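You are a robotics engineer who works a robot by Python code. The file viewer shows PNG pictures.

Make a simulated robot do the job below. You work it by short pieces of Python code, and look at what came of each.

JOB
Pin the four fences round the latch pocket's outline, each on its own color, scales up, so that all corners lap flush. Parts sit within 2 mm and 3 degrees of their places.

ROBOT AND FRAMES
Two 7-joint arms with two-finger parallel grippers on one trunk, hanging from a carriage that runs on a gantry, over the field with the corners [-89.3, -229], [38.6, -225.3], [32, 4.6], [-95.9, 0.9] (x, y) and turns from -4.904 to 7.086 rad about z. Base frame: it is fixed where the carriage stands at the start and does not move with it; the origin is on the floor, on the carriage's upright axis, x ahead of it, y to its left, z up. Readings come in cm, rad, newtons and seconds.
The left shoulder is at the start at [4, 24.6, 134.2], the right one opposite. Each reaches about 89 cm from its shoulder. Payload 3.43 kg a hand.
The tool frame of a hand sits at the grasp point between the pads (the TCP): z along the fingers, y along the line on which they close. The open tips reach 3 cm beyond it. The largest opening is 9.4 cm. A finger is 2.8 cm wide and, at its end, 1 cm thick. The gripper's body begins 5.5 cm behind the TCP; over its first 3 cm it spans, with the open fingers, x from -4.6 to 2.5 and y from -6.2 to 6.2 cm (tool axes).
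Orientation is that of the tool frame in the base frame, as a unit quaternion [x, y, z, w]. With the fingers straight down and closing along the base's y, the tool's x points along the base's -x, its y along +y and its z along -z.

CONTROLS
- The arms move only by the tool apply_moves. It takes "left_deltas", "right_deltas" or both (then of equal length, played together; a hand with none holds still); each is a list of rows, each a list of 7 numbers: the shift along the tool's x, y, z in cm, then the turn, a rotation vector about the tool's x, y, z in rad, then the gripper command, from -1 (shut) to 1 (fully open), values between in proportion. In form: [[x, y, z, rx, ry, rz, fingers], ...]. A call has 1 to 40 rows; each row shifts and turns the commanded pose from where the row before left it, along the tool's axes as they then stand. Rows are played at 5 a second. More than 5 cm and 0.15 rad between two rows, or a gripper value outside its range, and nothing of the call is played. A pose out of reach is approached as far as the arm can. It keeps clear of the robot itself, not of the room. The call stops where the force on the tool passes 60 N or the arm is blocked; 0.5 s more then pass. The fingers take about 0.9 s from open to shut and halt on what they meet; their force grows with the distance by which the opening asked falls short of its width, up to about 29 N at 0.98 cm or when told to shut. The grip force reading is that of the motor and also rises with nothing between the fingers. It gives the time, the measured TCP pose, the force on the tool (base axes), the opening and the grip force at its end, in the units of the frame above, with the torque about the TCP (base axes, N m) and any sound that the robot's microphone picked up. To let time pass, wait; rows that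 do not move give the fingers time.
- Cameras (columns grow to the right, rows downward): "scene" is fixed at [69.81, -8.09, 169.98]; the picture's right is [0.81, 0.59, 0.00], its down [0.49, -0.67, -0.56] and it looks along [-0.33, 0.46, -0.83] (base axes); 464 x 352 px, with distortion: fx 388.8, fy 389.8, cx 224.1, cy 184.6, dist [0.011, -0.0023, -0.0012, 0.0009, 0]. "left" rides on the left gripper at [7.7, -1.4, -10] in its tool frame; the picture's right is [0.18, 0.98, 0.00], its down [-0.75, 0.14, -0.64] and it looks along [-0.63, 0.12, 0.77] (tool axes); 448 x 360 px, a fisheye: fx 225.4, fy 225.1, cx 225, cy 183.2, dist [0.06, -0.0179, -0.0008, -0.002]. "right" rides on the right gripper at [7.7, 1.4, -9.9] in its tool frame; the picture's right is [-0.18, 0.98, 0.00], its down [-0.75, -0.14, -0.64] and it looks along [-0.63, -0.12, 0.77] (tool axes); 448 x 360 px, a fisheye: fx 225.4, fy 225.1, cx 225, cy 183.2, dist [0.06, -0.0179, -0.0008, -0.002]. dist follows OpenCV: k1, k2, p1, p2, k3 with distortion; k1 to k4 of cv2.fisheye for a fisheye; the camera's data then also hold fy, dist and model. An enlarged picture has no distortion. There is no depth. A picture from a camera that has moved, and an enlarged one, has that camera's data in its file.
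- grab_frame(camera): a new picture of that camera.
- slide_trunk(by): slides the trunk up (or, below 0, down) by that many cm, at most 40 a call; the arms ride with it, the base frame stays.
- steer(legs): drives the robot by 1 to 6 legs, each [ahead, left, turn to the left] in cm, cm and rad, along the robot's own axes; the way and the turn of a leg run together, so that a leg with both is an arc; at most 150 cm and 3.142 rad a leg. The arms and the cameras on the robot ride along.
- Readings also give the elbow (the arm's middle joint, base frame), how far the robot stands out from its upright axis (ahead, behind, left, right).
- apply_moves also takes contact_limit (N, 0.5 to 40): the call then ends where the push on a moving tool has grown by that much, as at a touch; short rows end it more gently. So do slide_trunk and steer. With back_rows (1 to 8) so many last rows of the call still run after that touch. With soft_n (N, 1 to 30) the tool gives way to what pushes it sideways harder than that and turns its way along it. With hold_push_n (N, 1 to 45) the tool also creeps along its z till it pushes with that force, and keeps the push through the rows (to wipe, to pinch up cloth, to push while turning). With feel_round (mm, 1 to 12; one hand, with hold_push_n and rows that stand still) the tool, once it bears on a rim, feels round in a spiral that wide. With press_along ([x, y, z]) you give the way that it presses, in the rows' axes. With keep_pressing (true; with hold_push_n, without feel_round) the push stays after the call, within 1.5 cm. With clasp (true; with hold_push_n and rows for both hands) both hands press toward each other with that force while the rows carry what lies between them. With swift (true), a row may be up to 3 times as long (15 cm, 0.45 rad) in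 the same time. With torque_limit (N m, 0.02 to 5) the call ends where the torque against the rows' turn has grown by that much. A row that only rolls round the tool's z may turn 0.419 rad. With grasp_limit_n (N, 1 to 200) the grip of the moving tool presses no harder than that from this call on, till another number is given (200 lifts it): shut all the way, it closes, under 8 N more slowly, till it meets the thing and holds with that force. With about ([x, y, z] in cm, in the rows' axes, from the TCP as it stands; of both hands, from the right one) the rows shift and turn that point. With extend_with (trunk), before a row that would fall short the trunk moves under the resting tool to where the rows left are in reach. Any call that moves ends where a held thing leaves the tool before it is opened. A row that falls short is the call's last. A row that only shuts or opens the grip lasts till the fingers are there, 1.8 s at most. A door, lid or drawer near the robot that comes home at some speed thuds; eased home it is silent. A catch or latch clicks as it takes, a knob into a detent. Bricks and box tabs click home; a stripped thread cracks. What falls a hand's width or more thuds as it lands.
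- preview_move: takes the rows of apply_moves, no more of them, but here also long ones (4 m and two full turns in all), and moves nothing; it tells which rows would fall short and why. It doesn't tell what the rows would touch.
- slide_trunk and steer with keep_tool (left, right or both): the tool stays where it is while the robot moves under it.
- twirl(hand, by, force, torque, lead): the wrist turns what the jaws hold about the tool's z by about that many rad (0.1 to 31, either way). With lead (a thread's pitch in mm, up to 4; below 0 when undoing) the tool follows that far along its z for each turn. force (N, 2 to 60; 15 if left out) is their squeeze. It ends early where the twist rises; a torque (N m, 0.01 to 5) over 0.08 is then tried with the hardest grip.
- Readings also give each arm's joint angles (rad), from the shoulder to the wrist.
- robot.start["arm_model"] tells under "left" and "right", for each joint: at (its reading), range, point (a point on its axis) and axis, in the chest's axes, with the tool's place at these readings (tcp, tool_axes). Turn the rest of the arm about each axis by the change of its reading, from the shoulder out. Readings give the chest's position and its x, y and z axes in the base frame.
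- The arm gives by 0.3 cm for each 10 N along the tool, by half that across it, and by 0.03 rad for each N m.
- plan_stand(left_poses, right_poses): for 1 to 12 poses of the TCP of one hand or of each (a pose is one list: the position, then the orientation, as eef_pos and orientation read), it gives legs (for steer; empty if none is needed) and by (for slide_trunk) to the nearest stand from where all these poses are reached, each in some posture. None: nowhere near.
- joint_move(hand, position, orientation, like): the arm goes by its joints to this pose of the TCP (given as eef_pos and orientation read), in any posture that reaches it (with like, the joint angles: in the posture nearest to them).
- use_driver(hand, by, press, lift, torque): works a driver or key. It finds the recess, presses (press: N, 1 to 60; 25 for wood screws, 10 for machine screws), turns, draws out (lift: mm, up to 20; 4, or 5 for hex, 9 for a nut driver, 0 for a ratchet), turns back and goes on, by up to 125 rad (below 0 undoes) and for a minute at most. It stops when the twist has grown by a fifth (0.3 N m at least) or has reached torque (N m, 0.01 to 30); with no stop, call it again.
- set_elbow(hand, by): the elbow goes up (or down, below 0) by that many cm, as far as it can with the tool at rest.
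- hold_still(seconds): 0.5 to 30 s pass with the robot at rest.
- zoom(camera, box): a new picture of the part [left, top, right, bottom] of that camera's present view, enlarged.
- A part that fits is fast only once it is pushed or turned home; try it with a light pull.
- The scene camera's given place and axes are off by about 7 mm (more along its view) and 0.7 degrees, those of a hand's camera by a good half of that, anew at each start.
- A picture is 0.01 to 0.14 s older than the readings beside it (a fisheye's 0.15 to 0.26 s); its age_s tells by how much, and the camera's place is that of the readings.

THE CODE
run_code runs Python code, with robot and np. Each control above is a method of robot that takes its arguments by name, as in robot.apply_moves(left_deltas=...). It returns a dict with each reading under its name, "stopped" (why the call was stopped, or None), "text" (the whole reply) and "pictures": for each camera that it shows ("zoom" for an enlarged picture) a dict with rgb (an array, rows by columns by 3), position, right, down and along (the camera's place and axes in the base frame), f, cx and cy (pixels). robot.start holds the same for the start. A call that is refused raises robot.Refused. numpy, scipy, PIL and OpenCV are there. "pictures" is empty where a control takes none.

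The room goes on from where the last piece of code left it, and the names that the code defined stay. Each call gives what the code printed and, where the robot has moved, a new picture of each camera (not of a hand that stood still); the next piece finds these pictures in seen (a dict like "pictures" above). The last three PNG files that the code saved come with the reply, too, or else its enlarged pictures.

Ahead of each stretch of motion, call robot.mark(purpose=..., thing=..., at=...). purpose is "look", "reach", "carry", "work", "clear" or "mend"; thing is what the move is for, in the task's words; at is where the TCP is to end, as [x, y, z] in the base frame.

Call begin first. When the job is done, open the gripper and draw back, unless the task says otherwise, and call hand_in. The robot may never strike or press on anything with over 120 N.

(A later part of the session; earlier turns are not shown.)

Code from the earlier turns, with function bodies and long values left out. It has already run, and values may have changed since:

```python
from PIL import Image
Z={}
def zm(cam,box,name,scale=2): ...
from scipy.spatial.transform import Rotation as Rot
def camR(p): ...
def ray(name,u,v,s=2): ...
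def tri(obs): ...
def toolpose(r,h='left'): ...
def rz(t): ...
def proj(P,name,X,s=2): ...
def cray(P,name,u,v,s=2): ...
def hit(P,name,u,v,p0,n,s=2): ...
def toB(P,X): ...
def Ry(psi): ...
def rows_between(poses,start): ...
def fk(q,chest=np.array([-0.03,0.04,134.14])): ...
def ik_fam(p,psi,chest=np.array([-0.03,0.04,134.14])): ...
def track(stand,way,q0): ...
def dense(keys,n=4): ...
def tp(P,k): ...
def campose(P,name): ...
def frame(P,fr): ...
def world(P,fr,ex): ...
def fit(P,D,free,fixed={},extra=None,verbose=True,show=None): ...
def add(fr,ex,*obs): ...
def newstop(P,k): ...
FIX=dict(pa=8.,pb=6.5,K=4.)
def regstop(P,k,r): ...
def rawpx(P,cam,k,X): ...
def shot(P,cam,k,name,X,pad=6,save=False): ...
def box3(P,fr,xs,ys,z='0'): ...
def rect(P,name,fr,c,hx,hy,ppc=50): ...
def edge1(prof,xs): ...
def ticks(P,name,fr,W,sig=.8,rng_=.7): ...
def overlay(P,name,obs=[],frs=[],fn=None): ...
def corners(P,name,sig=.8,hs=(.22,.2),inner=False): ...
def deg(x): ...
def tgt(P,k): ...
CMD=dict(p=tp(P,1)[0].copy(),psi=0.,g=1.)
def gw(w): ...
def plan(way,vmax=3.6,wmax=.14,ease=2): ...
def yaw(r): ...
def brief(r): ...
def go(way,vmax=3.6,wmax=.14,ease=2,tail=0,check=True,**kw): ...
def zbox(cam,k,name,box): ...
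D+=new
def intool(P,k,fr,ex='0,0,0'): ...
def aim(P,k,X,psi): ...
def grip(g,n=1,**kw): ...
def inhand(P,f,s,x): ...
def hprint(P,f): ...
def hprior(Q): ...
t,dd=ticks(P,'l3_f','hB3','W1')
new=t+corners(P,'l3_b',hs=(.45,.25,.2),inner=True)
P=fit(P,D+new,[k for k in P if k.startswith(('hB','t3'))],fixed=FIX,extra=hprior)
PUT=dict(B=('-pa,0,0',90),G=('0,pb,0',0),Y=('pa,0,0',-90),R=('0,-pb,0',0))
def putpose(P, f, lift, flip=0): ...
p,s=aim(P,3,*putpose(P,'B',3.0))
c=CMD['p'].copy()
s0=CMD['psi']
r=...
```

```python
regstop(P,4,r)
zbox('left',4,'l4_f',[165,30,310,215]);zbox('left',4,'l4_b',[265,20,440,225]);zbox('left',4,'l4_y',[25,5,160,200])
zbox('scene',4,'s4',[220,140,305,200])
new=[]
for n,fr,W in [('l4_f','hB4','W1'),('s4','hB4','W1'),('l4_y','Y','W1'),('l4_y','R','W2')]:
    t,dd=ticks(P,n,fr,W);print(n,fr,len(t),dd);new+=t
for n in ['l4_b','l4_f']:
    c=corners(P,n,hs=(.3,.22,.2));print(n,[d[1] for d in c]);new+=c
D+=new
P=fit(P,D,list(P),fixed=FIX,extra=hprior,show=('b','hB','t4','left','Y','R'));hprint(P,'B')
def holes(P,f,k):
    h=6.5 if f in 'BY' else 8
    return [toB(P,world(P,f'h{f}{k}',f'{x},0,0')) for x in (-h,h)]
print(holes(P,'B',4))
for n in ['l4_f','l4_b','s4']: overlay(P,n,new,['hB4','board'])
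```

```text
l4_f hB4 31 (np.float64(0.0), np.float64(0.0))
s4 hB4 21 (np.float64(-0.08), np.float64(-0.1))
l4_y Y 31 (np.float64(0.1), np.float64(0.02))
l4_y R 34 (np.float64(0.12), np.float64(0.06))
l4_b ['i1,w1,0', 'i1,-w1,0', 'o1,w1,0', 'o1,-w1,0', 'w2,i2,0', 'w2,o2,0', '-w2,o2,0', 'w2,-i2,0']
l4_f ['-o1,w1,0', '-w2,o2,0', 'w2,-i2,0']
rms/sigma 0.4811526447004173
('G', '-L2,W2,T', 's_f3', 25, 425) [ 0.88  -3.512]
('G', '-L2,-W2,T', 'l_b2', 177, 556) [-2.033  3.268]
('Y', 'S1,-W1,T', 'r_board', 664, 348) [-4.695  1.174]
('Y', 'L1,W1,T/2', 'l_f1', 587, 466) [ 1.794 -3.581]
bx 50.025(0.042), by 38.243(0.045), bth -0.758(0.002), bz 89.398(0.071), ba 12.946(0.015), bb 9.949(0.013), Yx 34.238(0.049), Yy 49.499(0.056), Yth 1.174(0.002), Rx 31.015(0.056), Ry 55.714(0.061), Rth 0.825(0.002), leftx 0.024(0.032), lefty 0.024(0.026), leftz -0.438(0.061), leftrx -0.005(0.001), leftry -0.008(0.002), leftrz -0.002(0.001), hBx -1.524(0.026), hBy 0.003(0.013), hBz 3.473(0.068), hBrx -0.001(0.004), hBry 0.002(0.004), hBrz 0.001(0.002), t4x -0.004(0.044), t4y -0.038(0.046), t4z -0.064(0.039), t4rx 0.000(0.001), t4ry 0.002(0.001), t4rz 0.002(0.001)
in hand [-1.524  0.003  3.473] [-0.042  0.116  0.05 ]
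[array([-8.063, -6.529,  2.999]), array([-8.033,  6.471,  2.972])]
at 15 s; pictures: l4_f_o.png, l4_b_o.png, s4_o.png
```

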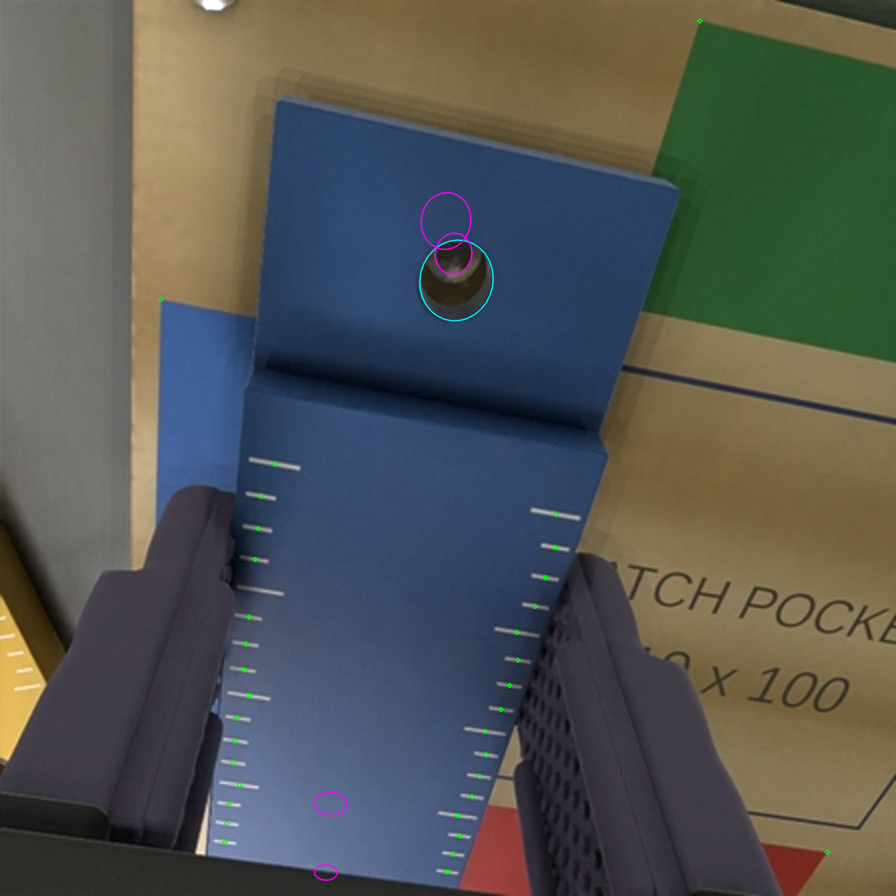

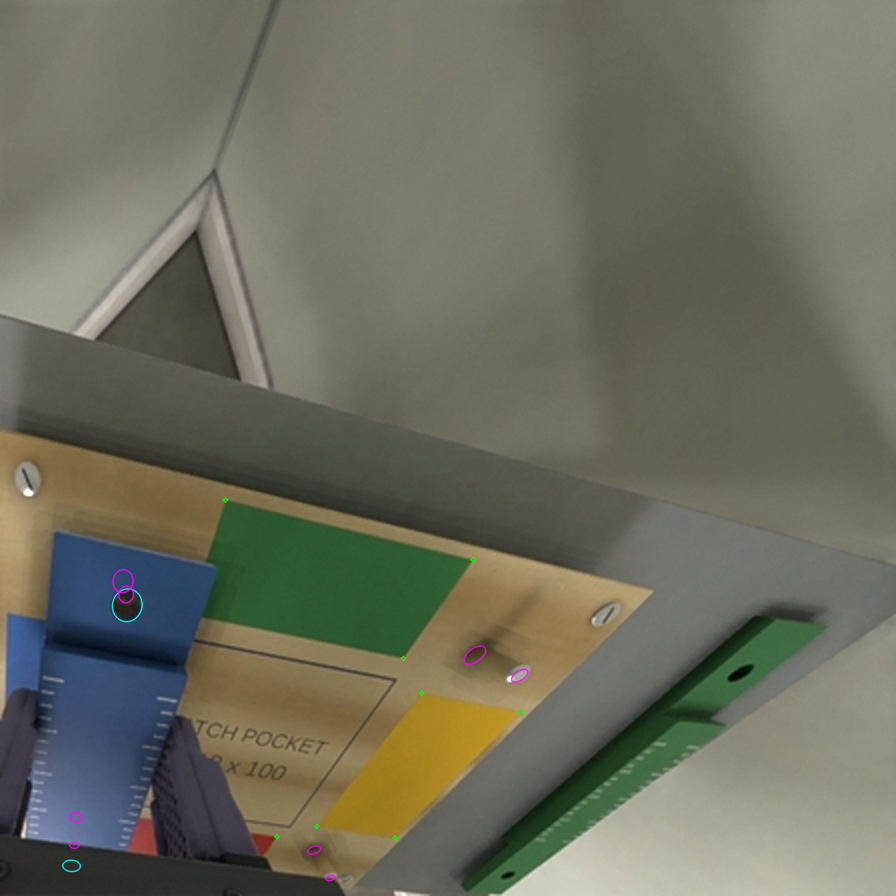

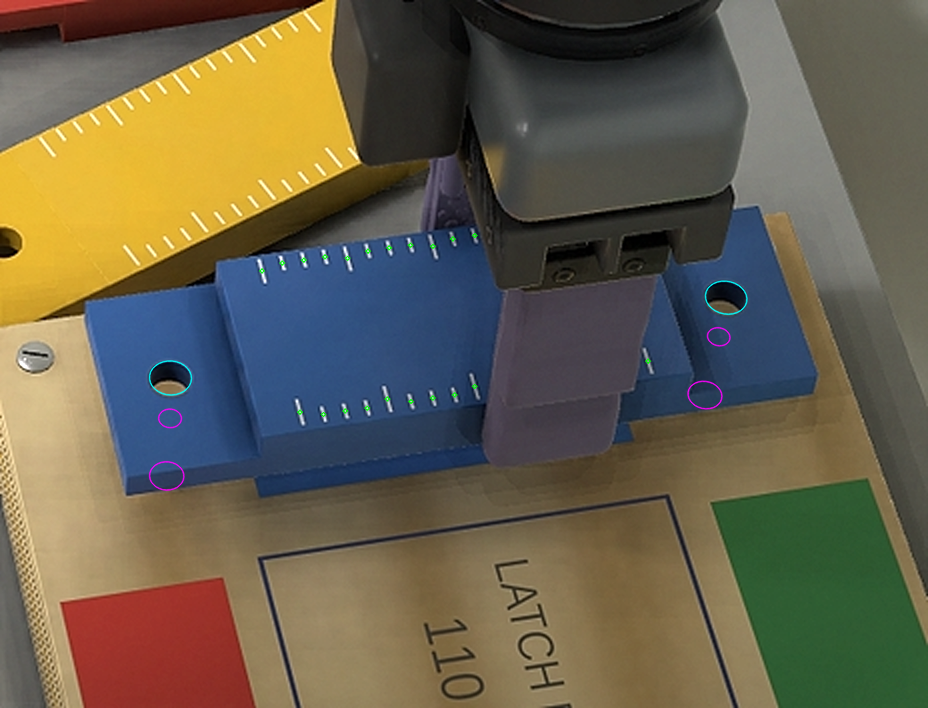

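```python
p,s=aim(P,4,*putpose(P,'B',0))
r=go([(p+[0,0,2.5],s,-1),(p+[0,0,-.15],s,-1)],vmax=.35,ease=1,contact_limit=6)
print('seat z',putpose(P,'B',0)[0])
```

```text
10 rows
{'t': 17.7, 'stopped': None, 'left_eef_pos': [45.41, 44.98, 92.93], 'left_orientation': [0.92, 0.393, 0.0, 0.0], 'left_wrist_force': [-0.1, 0.1, 0.4], 'left_wrist_torque': [0.09, -0.01, 0.0], 'left_gripper_width': 4.94, 'left_gripper_force': 29.4, 'left_joint angles': [-0.101, 2.073, -0.693, 1.768, -0.702, 0.353, -0.56], 'left_elbow': [24.85, 35.36, 138.38], 'chest position': [16.81, -19.69, 124.07]} yaw -133.74
  cmd {'p': array([45.338, 44.759, 92.651]), 'psi': -133.42699160143803, 'g': -1.0}
   ["left joints allow a turn about the tool's z of: [2.967, -3.665]"]
seat z [45.261 44.85  92.871]
at 18 s; pictures: scene, left
```

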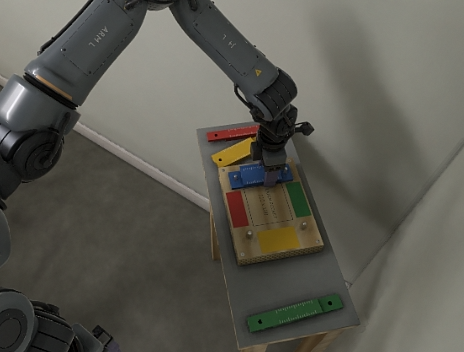

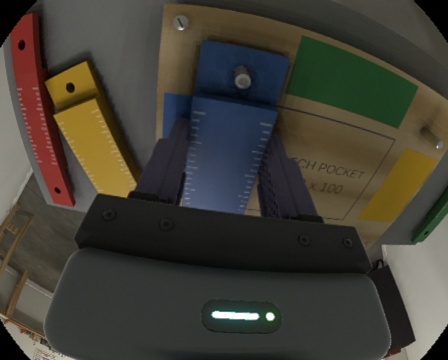

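```python
regstop(P,5,r)
zbox('left',5,'l5_f',[155,10,320,215]);zbox('left',5,'l5_b',[275,20,445,225]);zbox('scene',5,'s5',[220,150,305,205])
new=[]
for n,fr,W in [('l5_f','hB5','W1'),('s5','hB5','W1')]:
    t,dd=ticks(P,n,fr,W);print(n,fr,len(t),dd);new+=t
for n in ['l5_b','l5_f']:
    c=corners(P,n,hs=(.3,.22,.2));print(n,[d[1] for d in c]);new+=c
Q=fit(P,new,[k for k in P if k.startswith(('hB','t5'))],fixed=FIX,extra=hprior);hprint(Q,'B');print(holes(Q,'B',5))
for n in ['l5_f','s5']: overlay(Q,n,new,['hB5','board'])
```

```text
l5_f hB5 32 (np.float64(0.0), np.float64(0.0))
s5 hB5 21 (np.float64(-0.14), np.float64(-0.04))
l5_b ['i1,w1,0', 'i1,-w1,0', 'o1,w1,0', 'o1,-w1,0', 'w2,i2,0', 'w2,o2,0', '-w2,o2,0']
l5_f ['-o1,w1,0', '-w2,i2,0', '-w2,o2,0']
rms/sigma 1.7446557750158034
('board', '-w2,i2,0', 'l5_f', np.float64(591.0867367927847), np.float64(442.6367850696676), 0.8) [15.372  2.205]
hBx -1.543(0.013), hBy 0.002(0.008), hBz 3.490(0.015), hBrx -0.001(0.004), hBry 0.004(0.004), hBrz 0.002(0.002), t5x -0.081(0.010), t5y -0.073(0.009), t5z -0.065(0.018), t5rx -0.000(0.001), t5ry 0.001(0.002), t5rz 0.001(0.001)
in hand [-1.543  0.002  3.49 ] [-0.082  0.208  0.088]
[array([-8.019, -6.433,  0.006]), array([-7.978,  6.567, -0.051])]
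at 18 s; pictures: l5_f_o.png, s5_o.png
```

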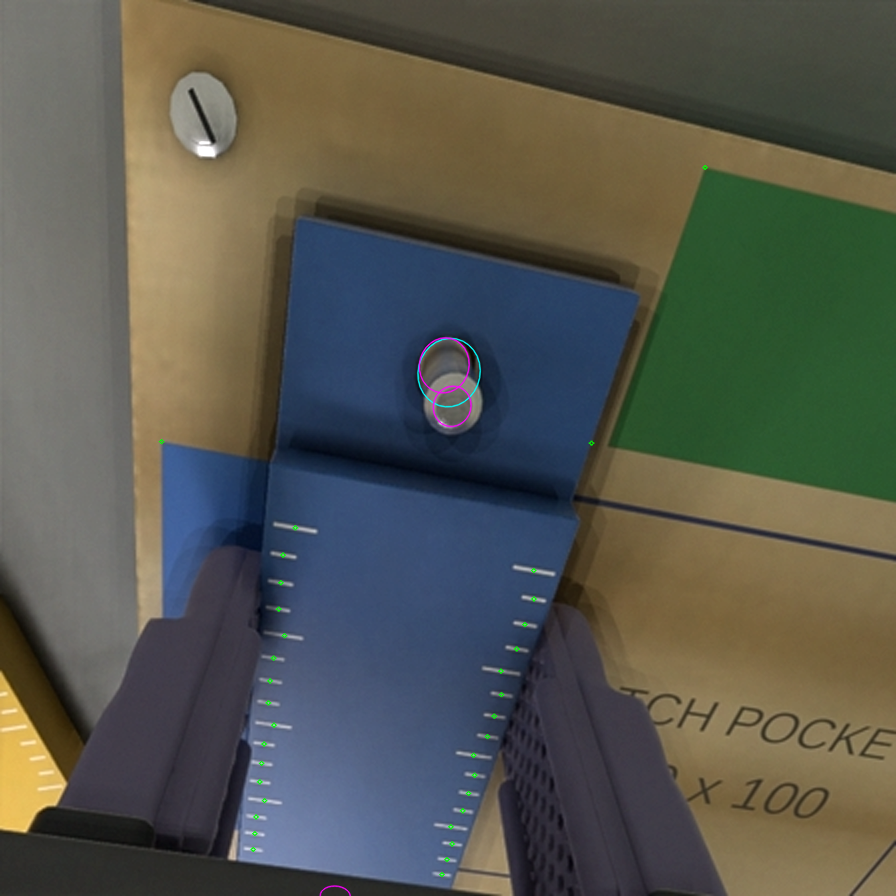

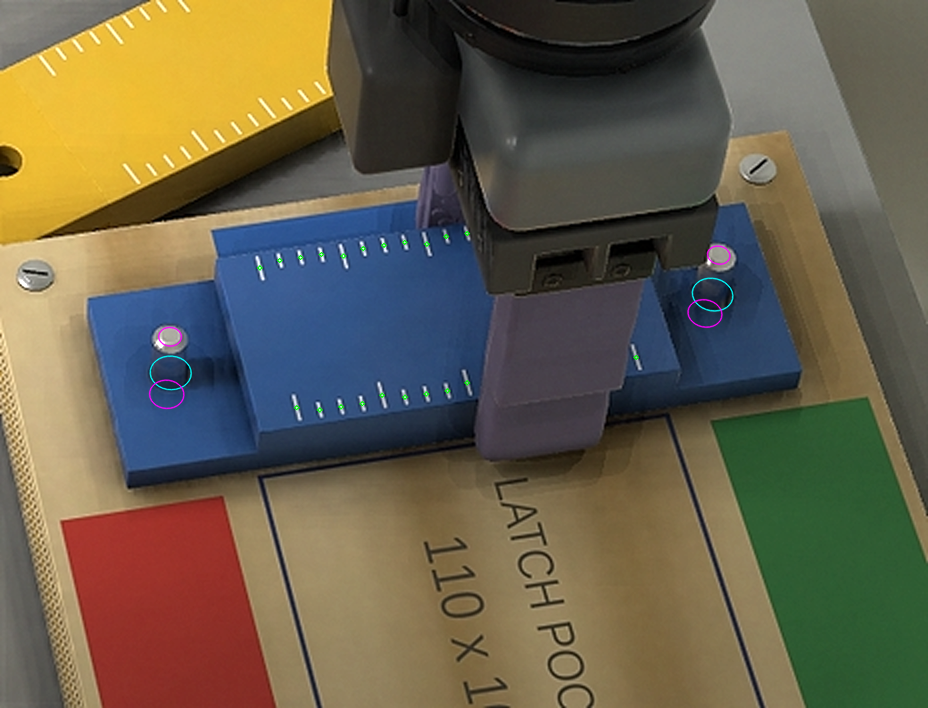

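```python
r=go([(CMD['p']+[0,0,-.25],CMD['psi'],-1)],vmax=.13,ease=0,contact_limit=6,check=False)
```

```text
2 rows
{'t': 18.8, 'stopped': "stopped in row 2 (left hand): the force on the tool changed by as much as was asked; the commanded pose now lies on the row's line, as far along as the tool got", 'left_eef_pos': [45.41, 45.0, 92.93], 'left_orientation': [0.92, 0.393, 0.0, 0.0], 'left_wrist_force': [-0.9, -0.4, 1.2], 'left_wrist_torque': [0.07, -0.02, -0.01], 'left_gripper_width': 4.94, 'left_gripper_force': 28.8, 'left_joint angles': [-0.101, 2.073, -0.693, 1.766, -0.702, 0.353, -0.562], 'left_elbow': [24.85, 35.36, 138.38], 'chest position': [16.8, -19.7, 124.06]} yaw -133.74
  cmd {'p': array([45.338, 44.759, 92.401]), 'psi': -133.42699160143803, 'g': -1.0}
   ["left joints allow a turn about the tool's z of: [2.967, -3.665]", "stopped in row 2 (left hand): the force on the tool changed by as much as was asked; the commanded pose now lies on the row's line, as far along as the tool got"]
at 19 s; pictures: scene
```

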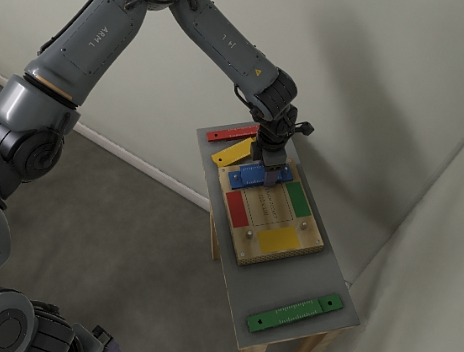

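```python
CMD['p'][2]=92.72
robot.mark(purpose='clear',thing='blue fence',at=[45.3,44.8,97.5])
r=grip(gw(6.2))
gG=world(P,'G','0.5,0,3.45');psiG=deg(P['Gth'])-180;c=CMD['p'].copy();s0=CMD['psi'];p=np.r_[gG[:2],93.0]
robot.mark(purpose='reach',thing='green fence',at=[float(x) for x in gG])
r=go([(c+[0,0,3],s0,gw(6.2)),(np.r_[c[:2]+.12*(p-c)[:2],98.0],s0+.12*(psiG-s0),gw(6.2)),(np.r_[c[:2]+.8*(p-c)[:2],97.5],s0+.8*(psiG-s0),gw(4.8)),(p,psiG,gw(4.4))])
```

```text
{'t': 19.6, 'stopped': None, 'left_eef_pos': [45.41, 45.0, 92.93], 'left_orientation': [0.92, 0.393, 0.0, 0.0], 'left_wrist_force': [-0.5, -0.1, 0.1], 'left_wrist_torque': [-0.03, 0.0, 0.0], 'left_gripper_width': 6.22, 'left_gripper_force': 0.0, 'left_joint angles': [-0.101, 2.073, -0.693, 1.766, -0.702, 0.353, -0.562], 'left_elbow': [24.85, 35.36, 138.38], 'chest position': [16.8, -19.69, 124.06]} yaw -133.74
  cmd {'p': array([45.338, 44.759, 92.72 ]), 'psi': -133.42699160143803, 'g': 0.31914893617021267}
   ["left joints allow a turn about the tool's z of: [2.967, -3.665]"]
13 rows
{'t': 23.2, 'stopped': None, 'left_eef_pos': [69.06, 20.81, 93.09], 'left_orientation': [0.903, 0.43, -0.001, 0.001], 'left_wrist_force': [-0.2, -0.3, 0.2], 'left_wrist_torque': [0.04, -0.04, 0.01], 'left_gripper_width': 4.38, 'left_gripper_force': 0.0, 'left_joint angles': [-1.0, 2.447, 0.405, 1.592, -0.789, 0.415, 0.126], 'left_elbow': [44.8, 25.41, 136.14], 'chest position': [16.82, -19.71, 124.11]} yaw -129.07
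  cmd {'p': array([69.041, 20.672, 93.   ]), 'psi': -129.12466294932526, 'g': -0.06382978723404255}
   ["left joints allow a turn about the tool's z of: [3.142, -2.967]"]
at 23 s; pictures: scene, left
```

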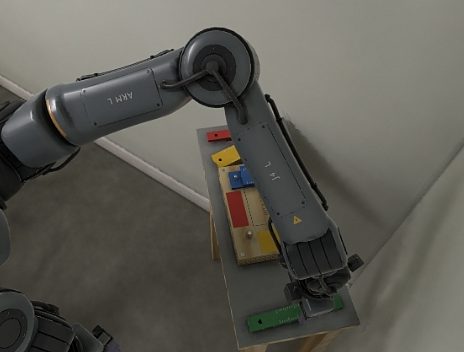

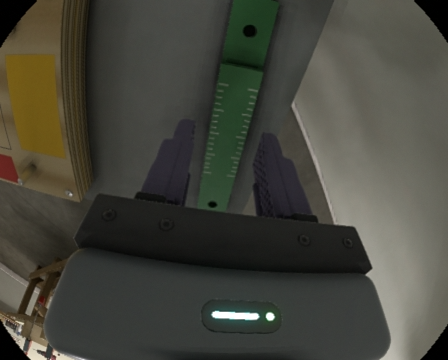

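```python
regstop(P,6,r)
zbox('left',6,'l6_f',[165,0,300,215])
t,dd=ticks(P,'l6_f','G','W2');print(len(t),dd)
P=fit(P,t,[k for k in P if k.startswith('t6')],fixed=FIX,extra=hprior);D+=t
off=intool(P,6,'G','0.5,0,3.45');print(off)
overlay(P,'l6_f',t,['G'])
if len(t)>20 and np.abs(off[0][:2]).max()<.4:
    p,s=aim(P,6,world(P,'G','0.5,0,3.45'),deg(P['Gth'])-180)
    r=go([(p+[0,0,2],s,CMD['g']),(p,s,CMD['g'])],vmax=.9,ease=1,contact_limit=8)
    if not r['stopped']: r=grip(-1)
```

```text
34 (np.float64(-0.06), np.float64(-0.2))
rms/sigma 0.10395152798050848
t6x -0.126(0.014), t6y 0.131(0.019), t6z -0.059(0.038), t6rx 0.000(0.002), t6ry 0.000(0.002), t6rz 0.000(0.002)
(array([-0.132,  0.252,  3.741]), 0.07449339821636891)
5 rows
{'t': 25.2, 'stopped': None, 'left_eef_pos': [69.11, 20.62, 89.41], 'left_orientation': [0.903, 0.43, -0.001, 0.001], 'left_wrist_force': [-0.3, 0.6, -0.3], 'left_wrist_torque': [0.01, -0.01, -0.01], 'left_gripper_width': 4.38, 'left_gripper_force': 0.0, 'left_joint angles': [-1.094, 2.461, 0.415, 1.555, -0.733, 0.377, 0.141], 'left_elbow': [46.22, 25.44, 134.27], 'chest position': [16.81, -19.69, 124.11]} yaw -129.07
  cmd {'p': array([69.148, 20.402, 89.259]), 'psi': -129.19911569650657, 'g': -0.06382978723404255}
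   ["left joints allow a turn about the tool's z of: [3.142, -2.793]"]
{'t': 26.1, 'stopped': None, 'left_eef_pos': [69.12, 20.61, 89.4], 'left_orientation': [0.903, 0.43, -0.001, 0.001], 'left_wrist_force': [-1.5, 0.4, -0.2], 'left_wrist_torque': [-0.03, 0.0, 0.0], 'left_gripper_width': 2.9, 'left_gripper_force': 29.4, 'left_joint angles': [-1.094, 2.461, 0.415, 1.555, -0.733, 0.377, 0.141], 'left_elbow': [46.22, 25.44, 134.27], 'chest position': [16.8, -19.7, 124.11]} yaw -129.07
  cmd {'p': array([69.148, 20.402, 89.259]), 'psi': -129.19911569650657, 'g': -1.0}
   ["left joints allow a turn about the tool's z of: [3.142, -2.793]"]
at 26 s; pictures: scene, left, l6_f_o.png
```

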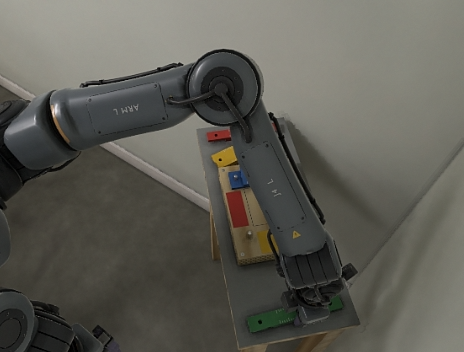

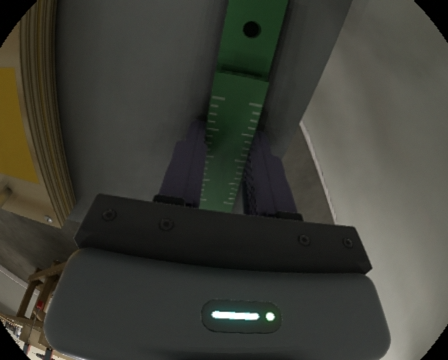

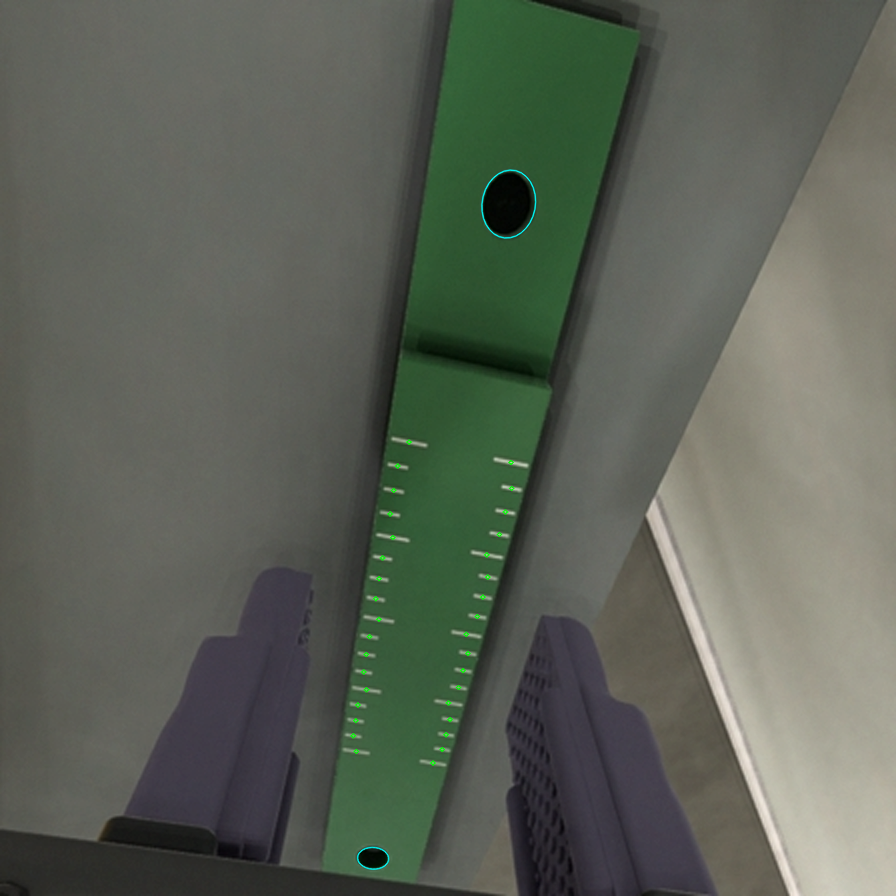

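```python
regstop(P,7,r);inhand(P,'G',1.,-.5)
zbox('left',7,'l7_f',[165,0,300,215]);zbox('left',7,'l7_b',[0,20,110,230])
t,dd=ticks(P,'l7_f','hG7','W2');print(len(t),dd);new=t+corners(P,'l7_b',hs=(.3,.22,.2))
P=fit(P,new,[k for k in P if k.startswith(('hG','t7'))],fixed=FIX,extra=hprior);hprint(P,'G')
overlay(P,'l7_f',new,['hG7'])
p,s=aim(P,7,*putpose(P,'G',3.0));c=CMD['p'].copy();s0=CMD['psi'];print(p,s)
if len(t)>15 and abs(s+223.4)<2:
    robot.mark(purpose='carry',thing='green fence',at=[float(x) for x in p-[0,0,3]])
    r=go([(c+[0,0,3.5],s0,-1),(np.r_[c[:2]+.18*(p-c)[:2],97.8],s0+.12*(s-s0),-1),(np.r_[c[:2]+.88*(p-c)[:2],97.8],s0+.88*(s-s0),-1),(p,s,-1)],vmax=3.0)
```

```text
24 (np.float64(0.06), np.float64(0.0))
rms/sigma 0.21362385914793175
t7x -0.054(0.036), t7y -0.012(0.024), t7z -0.003(0.039), t7rx 0.000(0.002), t7ry -0.001(0.002), t7rz 0.002(0.001), hGx -0.429(0.042), hGy -0.009(0.018), hGz 3.488(0.053), hGrx -0.000(0.008), hGry -0.003(0.008), hGrz 0.000(0.003)
in hand [-0.429 -0.009  3.488] [-0.022 -0.171  0.023]
[54.88  42.467 95.748] -223.66824723883127
16 rows
{'t': 29.8, 'stopped': None, 'left_eef_pos': [54.97, 42.69, 95.78], 'left_orientation': [0.929, -0.371, -0.001, -0.001], 'left_wrist_force': [0.4, 0.1, -0.3], 'left_wrist_torque': [0.04, -0.04, 0.03], 'left_gripper_width': 2.9, 'left_gripper_force': 29.0, 'left_joint angles': [-0.539, 2.316, -0.41, 1.655, -0.456, 0.545, -1.845], 'left_elbow': [34.9, 30.53, 141.67], 'chest position': [16.8, -19.7, 124.11]} yaw 136.46
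  cmd {'p': array([54.88 , 42.467, 95.748]), 'psi': -223.66824723883127, 'g': -1.0}
   ["left joints allow a turn about the tool's z of: [1.396, -5.236]"]
at 30 s; pictures: scene, left, l7_f_o.png
```

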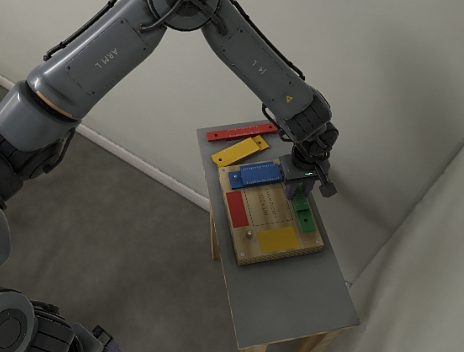

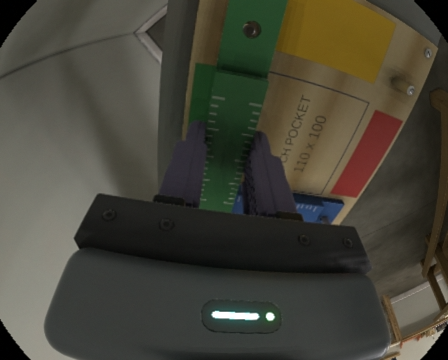

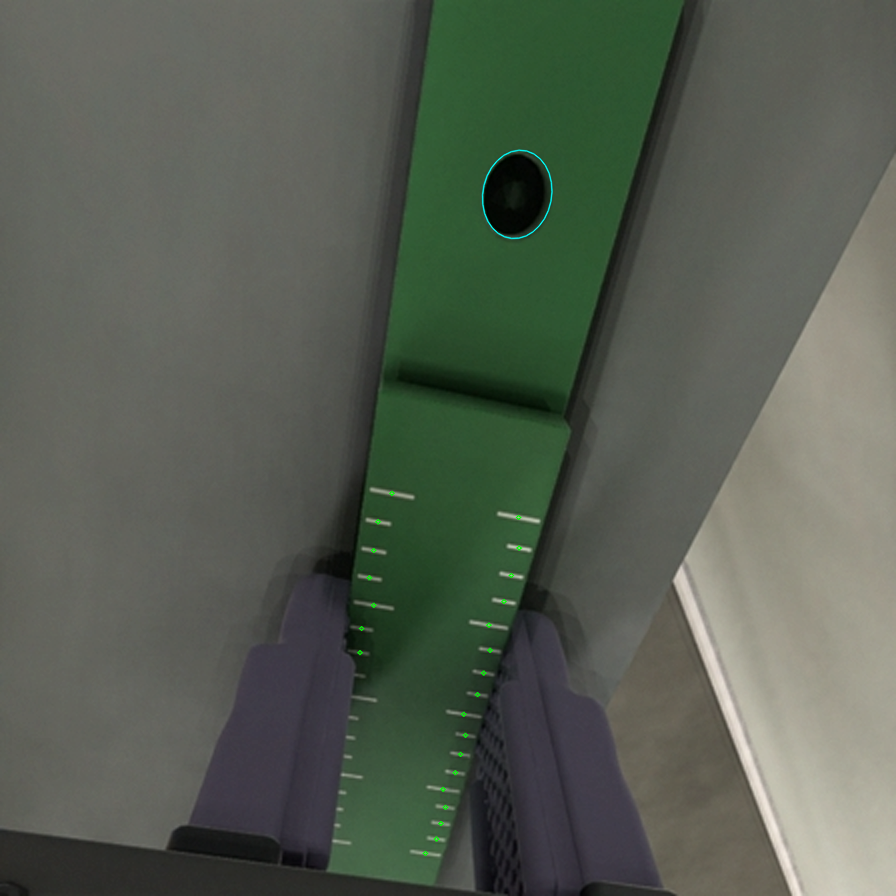

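```python
regstop(P,8,r)
def placed(P,f,flip=0):
    X=world(P,'board',PUT[f][0]);P.update({f'p{f}x':X[0],f'p{f}y':X[1],f'p{f}z':X[2],f'p{f}th':P['bth']+np.radians(PUT[f][1]+flip)})
placed(P,'B')
zbox('left',8,'l8_f',[165,0,320,215]);zbox('left',8,'l8_b',[265,5,425,205]);zbox('scene',8,'s8',[265,175,345,240]);zbox('scene',8,'s8b',[220,150,300,205])
new=[]
for n,fr,W in [('l8_f','hG8','W2'),('s8','hG8','W2'),('s8b','pB','W1')]:
    t,dd=ticks(P,n,fr,W);print(n,fr,len(t),dd);new+=t
for n in ['l8_b','l8_f']:
    c=corners(P,n,hs=(.3,.22,.2));print(n,[d[1] for d in c]);new+=c
P=fit(P,new,[k for k in P if k.startswith(('hG','t8','pB'))],fixed=FIX,extra=hprior);hprint(P,'G');print(holes(P,'G',8))
print('blue',[toB(P,world(P,'pB',f'{x},0,0')) for x in (-6.5,6.5)])
for n in ['l8_f','l8_b','s8']: overlay(P,n,new,['hG8','board'])
```

```text
l8_f hG8 24 (np.float64(0.0), np.float64(0.0))
s8 hG8 17 (np.float64(-0.04), np.float64(-0.12))
s8b pB 34 (np.float64(0.08), np.float64(0.0))
l8_b ['i1,w1,0', 'i1,-w1,0', 'o1,w1,0', 'o1,-w1,0', 'w2,-i2,0', '-w2,-i2,0', 'w2,-o2,0', '-w2,-o2,0']
l8_f ['i1,w1,0', 'w2,o2,0', '-w2,-i2,0', '-w2,-o2,0']
rms/sigma 1.2468119313855561
('hG8', '-0.625*K,-1*(W2-KS),T', 's8', np.float64(288.6019913515721), np.float64(80.60487777441112), 1.6) [-2.319 -4.425]
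('board', 'i1,w1,0', 'l8_b', np.float64(148.01782552643272), np.float64(582.5190816570098), 0.8) [-5.363 -1.587]
('board', 'i1,w1,0', 'l8_f', np.float64(547.741439940873), np.float64(304.36699533830273), 0.8) [-10.503  -3.541]
hGx -0.484(0.023), hGy -0.004(0.014), hGz 3.558(0.031), hGrx 0.004(0.007), hGry 0.002(0.005), hGrz -0.001(0.002), t8x -0.068(0.013), t8y -0.048(0.017), t8z 0.026(0.023), t8rx -0.002(0.002), t8ry -0.005(0.001), t8rz 0.003(0.001), pBx 44.259(0.052), pBy 43.826(0.105), pBz 89.347(0.161), pBth 0.811(0.002)
in hand [-0.484 -0.004  3.558] [ 0.232  0.117 -0.083]
[array([-7.956,  6.565,  2.845]), array([8.044, 6.56 , 2.852])]
blue [array([-8.041, -6.408, -0.052]), array([-8.01 ,  6.592, -0.052])]
at 30 s; pictures: l8_f_o.png, l8_b_o.png, s8_o.png
```

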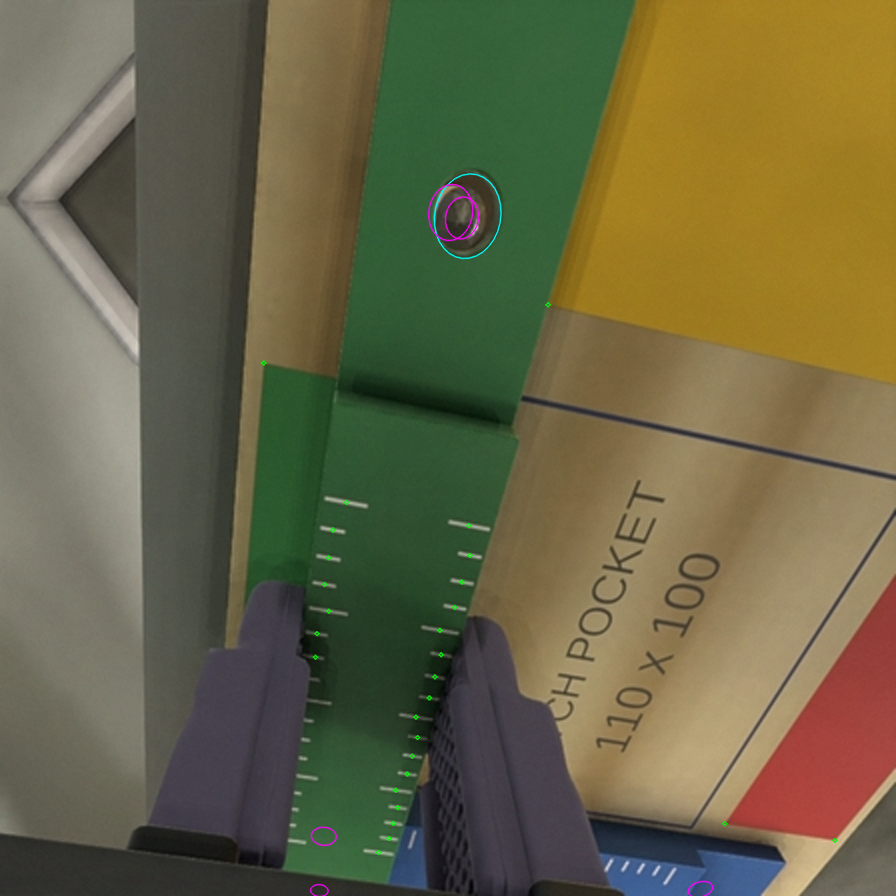

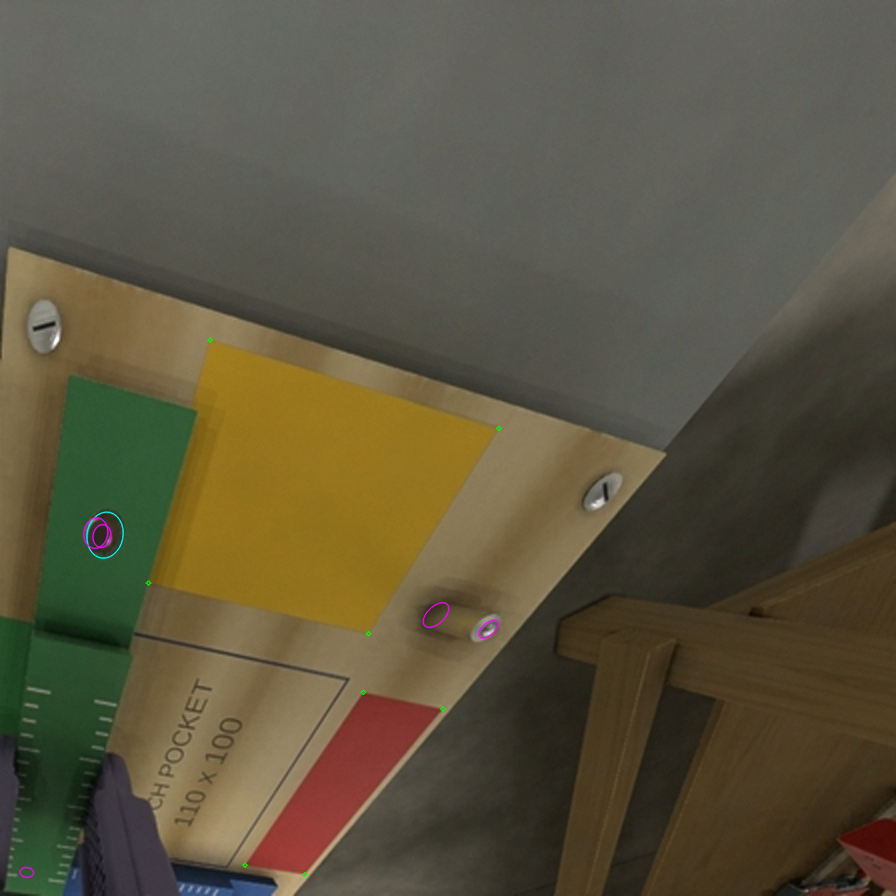

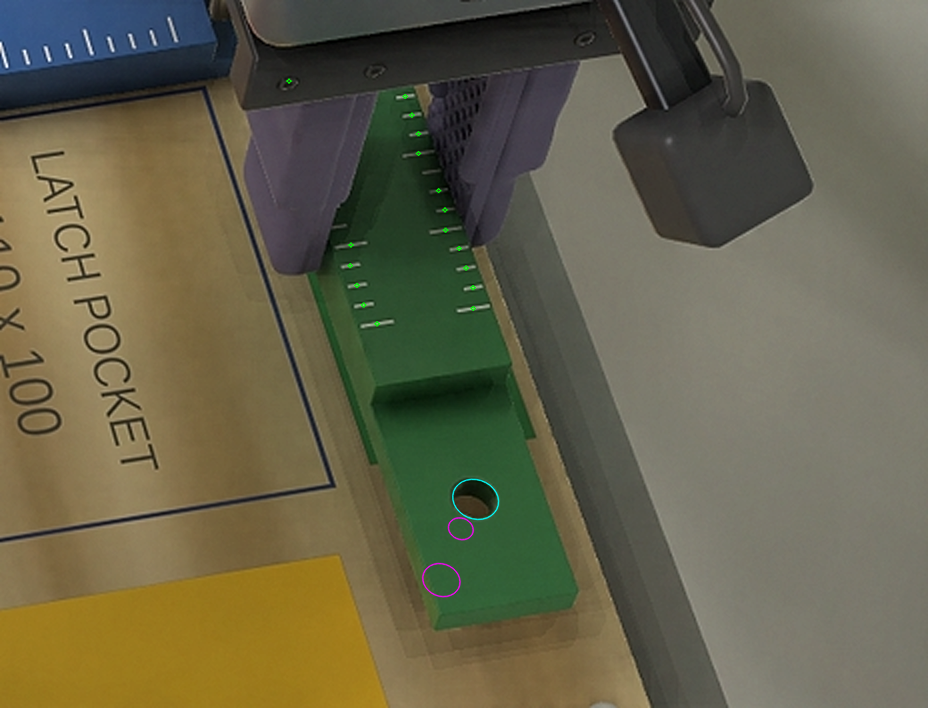

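```python
def fit2(P,obs,pre):
    fr=[k for k in P if k.startswith(pre)]
    for it in range(3):
        P=fit(P,obs,fr,fixed=FIX,extra=hprior,verbose=False)
        e=np.array([np.linalg.norm(proj(P,d[2],world(P,d[0],d[1]))-d[3:5])/d[5] for d in obs])
        if e.max()<3: break
        obs=[d for d,x in zip(obs,e) if x<max(3,.4*e.max())]
    return fit(P,obs,fr,fixed=FIX,extra=hprior),obs
P,new=fit2(P,new,('hG','t8','pB'));hprint(P,'G');H=holes(P,'G',8);print(H)
p,s=aim(P,8,*putpose(P,'G',0));print(p-CMD['p'],s-CMD['psi'])
if np.abs((p-CMD['p'])[:2]).max()<.2:
    r=go([(p+[0,0,2.5],s,-1),(p+[0,0,.3],s,-1),(p+[0,0,-.4],s,-1)],vmax=.33,ease=1,contact_limit=6)
    print('seat',putpose(P,'G',0)[0])
```

```text
rms/sigma 0.26039881804831816
hGx -0.460(0.022), hGy -0.009(0.014), hGz 3.523(0.029), hGrx 0.003(0.007), hGry 0.000(0.005), hGrz -0.001(0.002), t8x -0.091(0.012), t8y -0.067(0.016), t8z 0.033(0.021), t8rx -0.001(0.002), t8ry -0.006(0.001), t8rz 0.003(0.001), pBx 44.259(0.052), pBy 43.826(0.105), pBz 89.347(0.161), pBth 0.811(0.002)
in hand [-0.46  -0.009  3.523] [ 0.163  0.024 -0.068]
[array([-7.935,  6.547,  2.874]), array([8.065, 6.539, 2.907])]
[-0.058  0.019 -2.891] 0.02833942706615744
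11 rows
{'t': 31.7, 'stopped': "stopped in row 7 (left hand): the force on the tool changed by as much as was asked; the commanded pose now lies on the row's line, as far along as the tool got", 'left_eef_pos': [54.93, 42.65, 94.35], 'left_orientation': [0.929, -0.369, -0.003, -0.001], 'left_wrist_force': [0.6, -0.7, -0.3], 'left_wrist_torque': [-0.03, 0.0, -0.02], 'left_gripper_width': 2.9, 'left_gripper_force': 29.4, 'left_joint angles': [-0.578, 2.299, -0.393, 1.642, -0.447, 0.527, -1.841], 'left_elbow': [35.18, 31.05, 140.67], 'chest position': [16.81, -19.7, 124.1]} yaw 136.67
  cmd {'p': array([54.822, 42.486, 92.457]), 'psi': -223.6399078117651, 'g': -1.0}
   ["left joints allow a turn about the tool's z of: [1.396, -5.236]", "stopped in row 7 (left hand): the force on the tool changed by as much as was asked; the commanded pose now lies on the row's line, as far along as the tool got"]
seat [54.821 42.643 92.922]
at 32 s; pictures: scene, left
```

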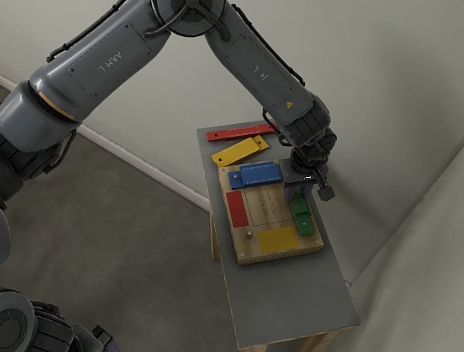

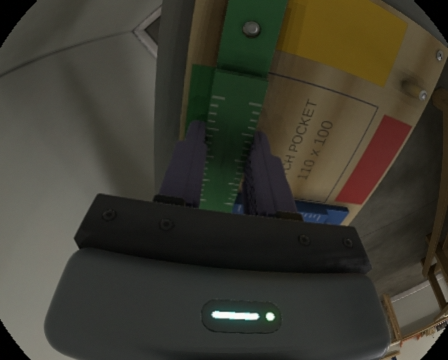

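```python
regstop(P,9,r);seat=p.copy();CMD['p']=seat+[0,0,94.35-92.92]
zbox('left',9,'l9_f',[165,0,320,215]);zbox('left',9,'l9_b',[265,5,435,210]);zbox('scene',9,'s9',[265,175,345,240]);zbox('left',9,'l9_h',[228,5,276,55]);zbox('left',9,'l9_e',[180,160,260,215]);zbox('scene',9,'s9b',[255,145,332,204])
new=[]
for n,fr,W in [('l9_f','hG9','W2'),('s9','hG9','W2'),('l9_e','hG9','W2')]:
    t,dd=ticks(P,n,fr,W,rng_=.24);print(n,fr,len(t),dd);new+=t
for n in ['l9_b','l9_f']:
    c=corners(P,n,hs=(.3,.22,.2));print(n,[d[1] for d in c]);new+=c
P,new=fit2(P,new,('hG','t9'));hprint(P,'G');print(holes(P,'G',9))
for n in ['l9_h','l9_e','s9b']: overlay(P,n,new,['hG9','board'])
```

```text
l9_f hG9 0 (np.float64(0.0), np.float64(0.0))
s9 hG9 11 (np.float64(-0.12), np.float64(-0.06))
l9_e hG9 0 (np.float64(-0.04), np.float64(0.0))
l9_b ['i1,w1,0', 'i1,-w1,0', 'o1,w1,0', 'o1,-w1,0', 'w2,-i2,0', 'w2,-o2,0', '-w2,-o2,0']
l9_f ['i1,w1,0', 'w2,o2,0', '-w2,-i2,0', '-w2,-o2,0']
rms/sigma 0.32098244154473154
hGx -0.427(0.160), hGy -0.012(0.094), hGz 3.476(0.259), hGrx -0.000(0.010), hGry 0.007(0.012), hGrz -0.001(0.007), t9x -0.153(0.011), t9y 0.041(0.012), t9z 0.005(0.023), t9rx -0.001(0.002), t9ry -0.000(0.001), t9rz -0.001(0.001)
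in hand [-0.427 -0.012  3.476] [-0.001  0.385 -0.038]
[array([-8.051,  6.508,  1.582]), array([7.948, 6.503, 1.383])]
at 32 s; pictures: l9_h_o.png, l9_e_o.png, s9b_o.png
```

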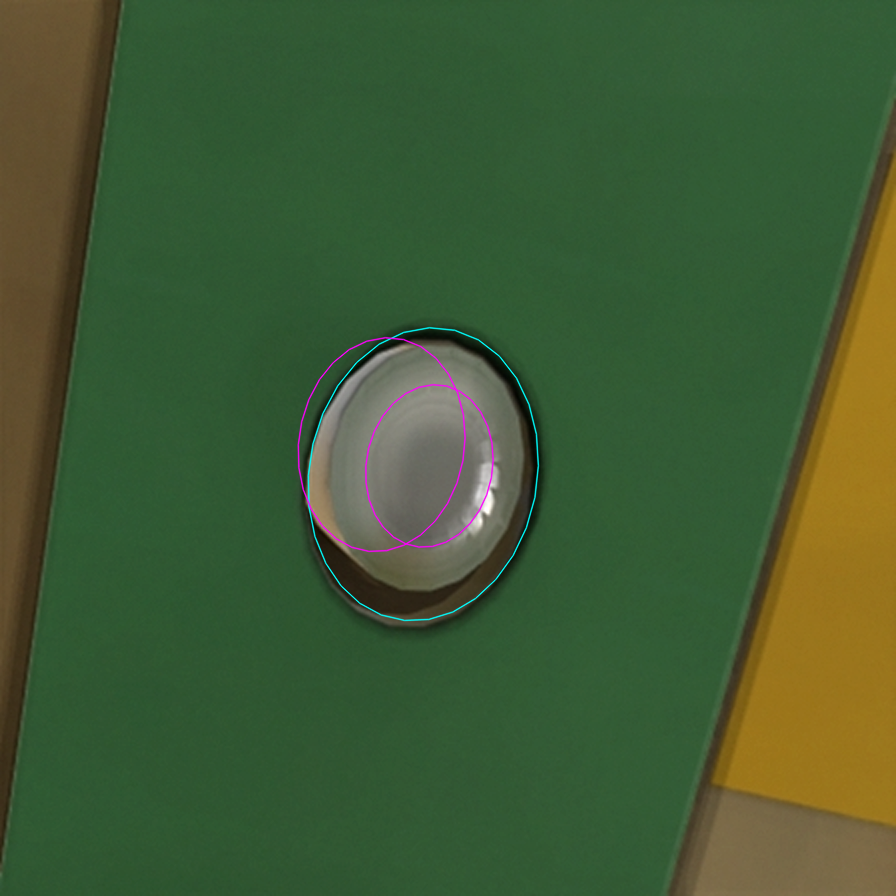

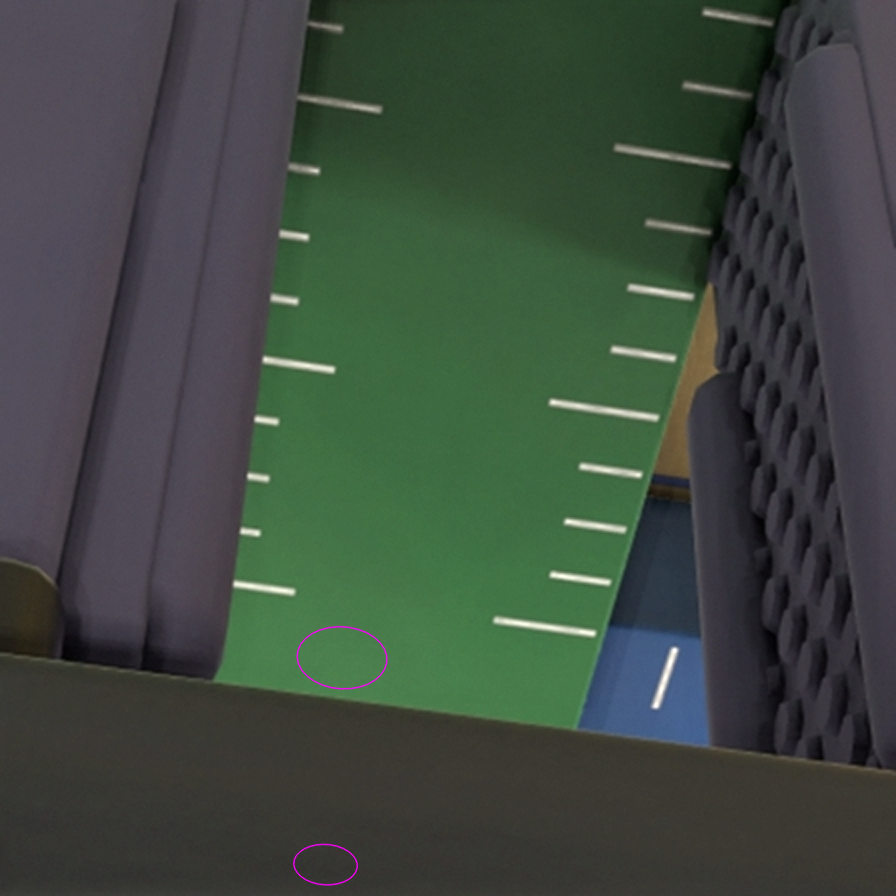

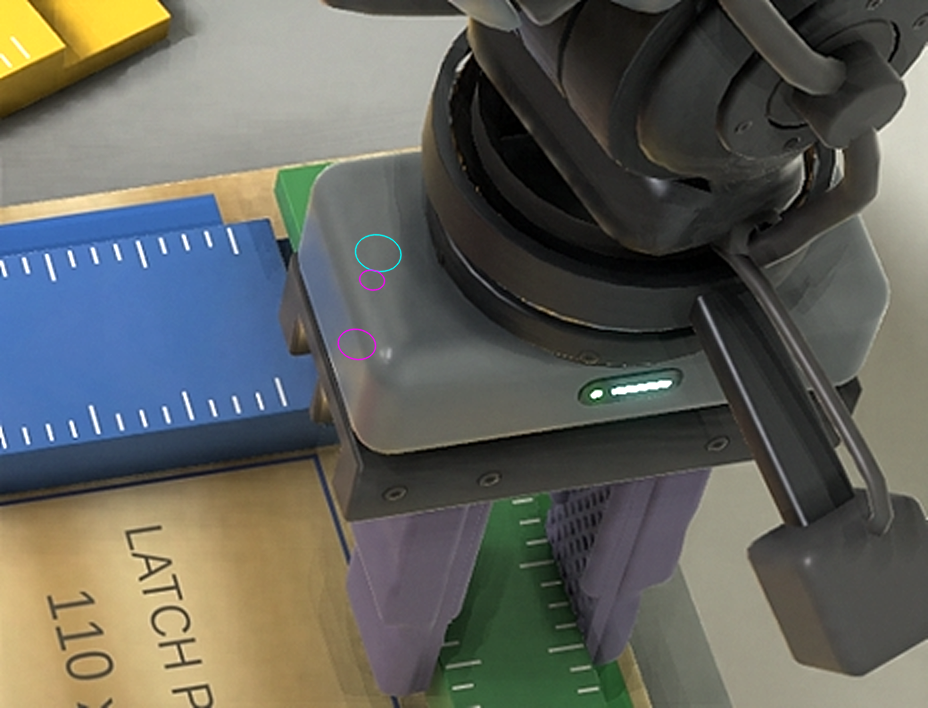

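```python
new=[d for d in new if d[0]=='board']
for n,fr,W in [('l9_f','hG9','W2'),('s9','hG9','W2'),('l9_e','hG9','W2'),('s9b','pB','W1')]:
    t,dd=ticks(P,n,fr,W);print(n,fr,len(t),dd);new+=t
P,new=fit2(P,new,('hG','t9','pB'));hprint(P,'G');print(holes(P,'G',9))
print('blue',[toB(P,world(P,'pB',f'{x},0,0')) for x in (-6.5,6.5)])
print('far corner pred',proj(P,'s9b',world(P,'hG9','-L2,-W2,T')),proj(P,'s9b',world(P,'hG9','-L2,-W2,T/2')), proj(P,'s9b',world(P,'hG9','-L2,-W2+.1,T')),proj(P,'s9b',world(P,'hG9','-L2+.1,-W2,T')))
im=Image.fromarray(Z['s9b']['rgb']).crop((100,60,190,130)).resize((900,700),Image.BICUBIC);im.save('c.png')
print(robot.grab_frame(camera='right')['text'])
zbox('right',9,'r9',[400,60,448,160]);Image.fromarray(Z['r9']['rgb']).resize((896,896),Image.BICUBIC).save('r9.png')
```

```text
l9_f hG9 24 (np.float64(-0.02), np.float64(0.0))
s9 hG9 18 (np.float64(0.0), np.float64(0.0))
l9_e hG9 8 (np.float64(-0.02), np.float64(0.0))
s9b pB 22 (np.float64(0.0), np.float64(0.02))
rms/sigma 0.2480396603962989
hGx -0.435(0.019), hGy -0.004(0.012), hGz 3.462(0.024), hGrx -0.004(0.007), hGry 0.010(0.003), hGrz 0.001(0.001), pBx 44.220(0.075), pBy 43.888(0.164), pBz 89.264(0.246), pBth 0.810(0.003), t9x -0.150(0.009), t9y 0.041(0.012), t9z 0.000(0.019), t9rx -0.001(0.002), t9ry 0.000(0.001), t9rz -0.001(0.001)
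in hand [-0.435 -0.004  3.462] [-0.244  0.591  0.082]
[array([-8.057,  6.486,  1.621]), array([7.941, 6.512, 1.364])]
blue [array([-8.114, -6.39 , -0.134]), array([-8.079,  6.61 , -0.134])]
far corner pred [277.387 168.48 ] [272.231 191.796] [281.961 167.821] [278.618 172.22 ]
taken
at 32 s; pictures: c.png, r9.png
```

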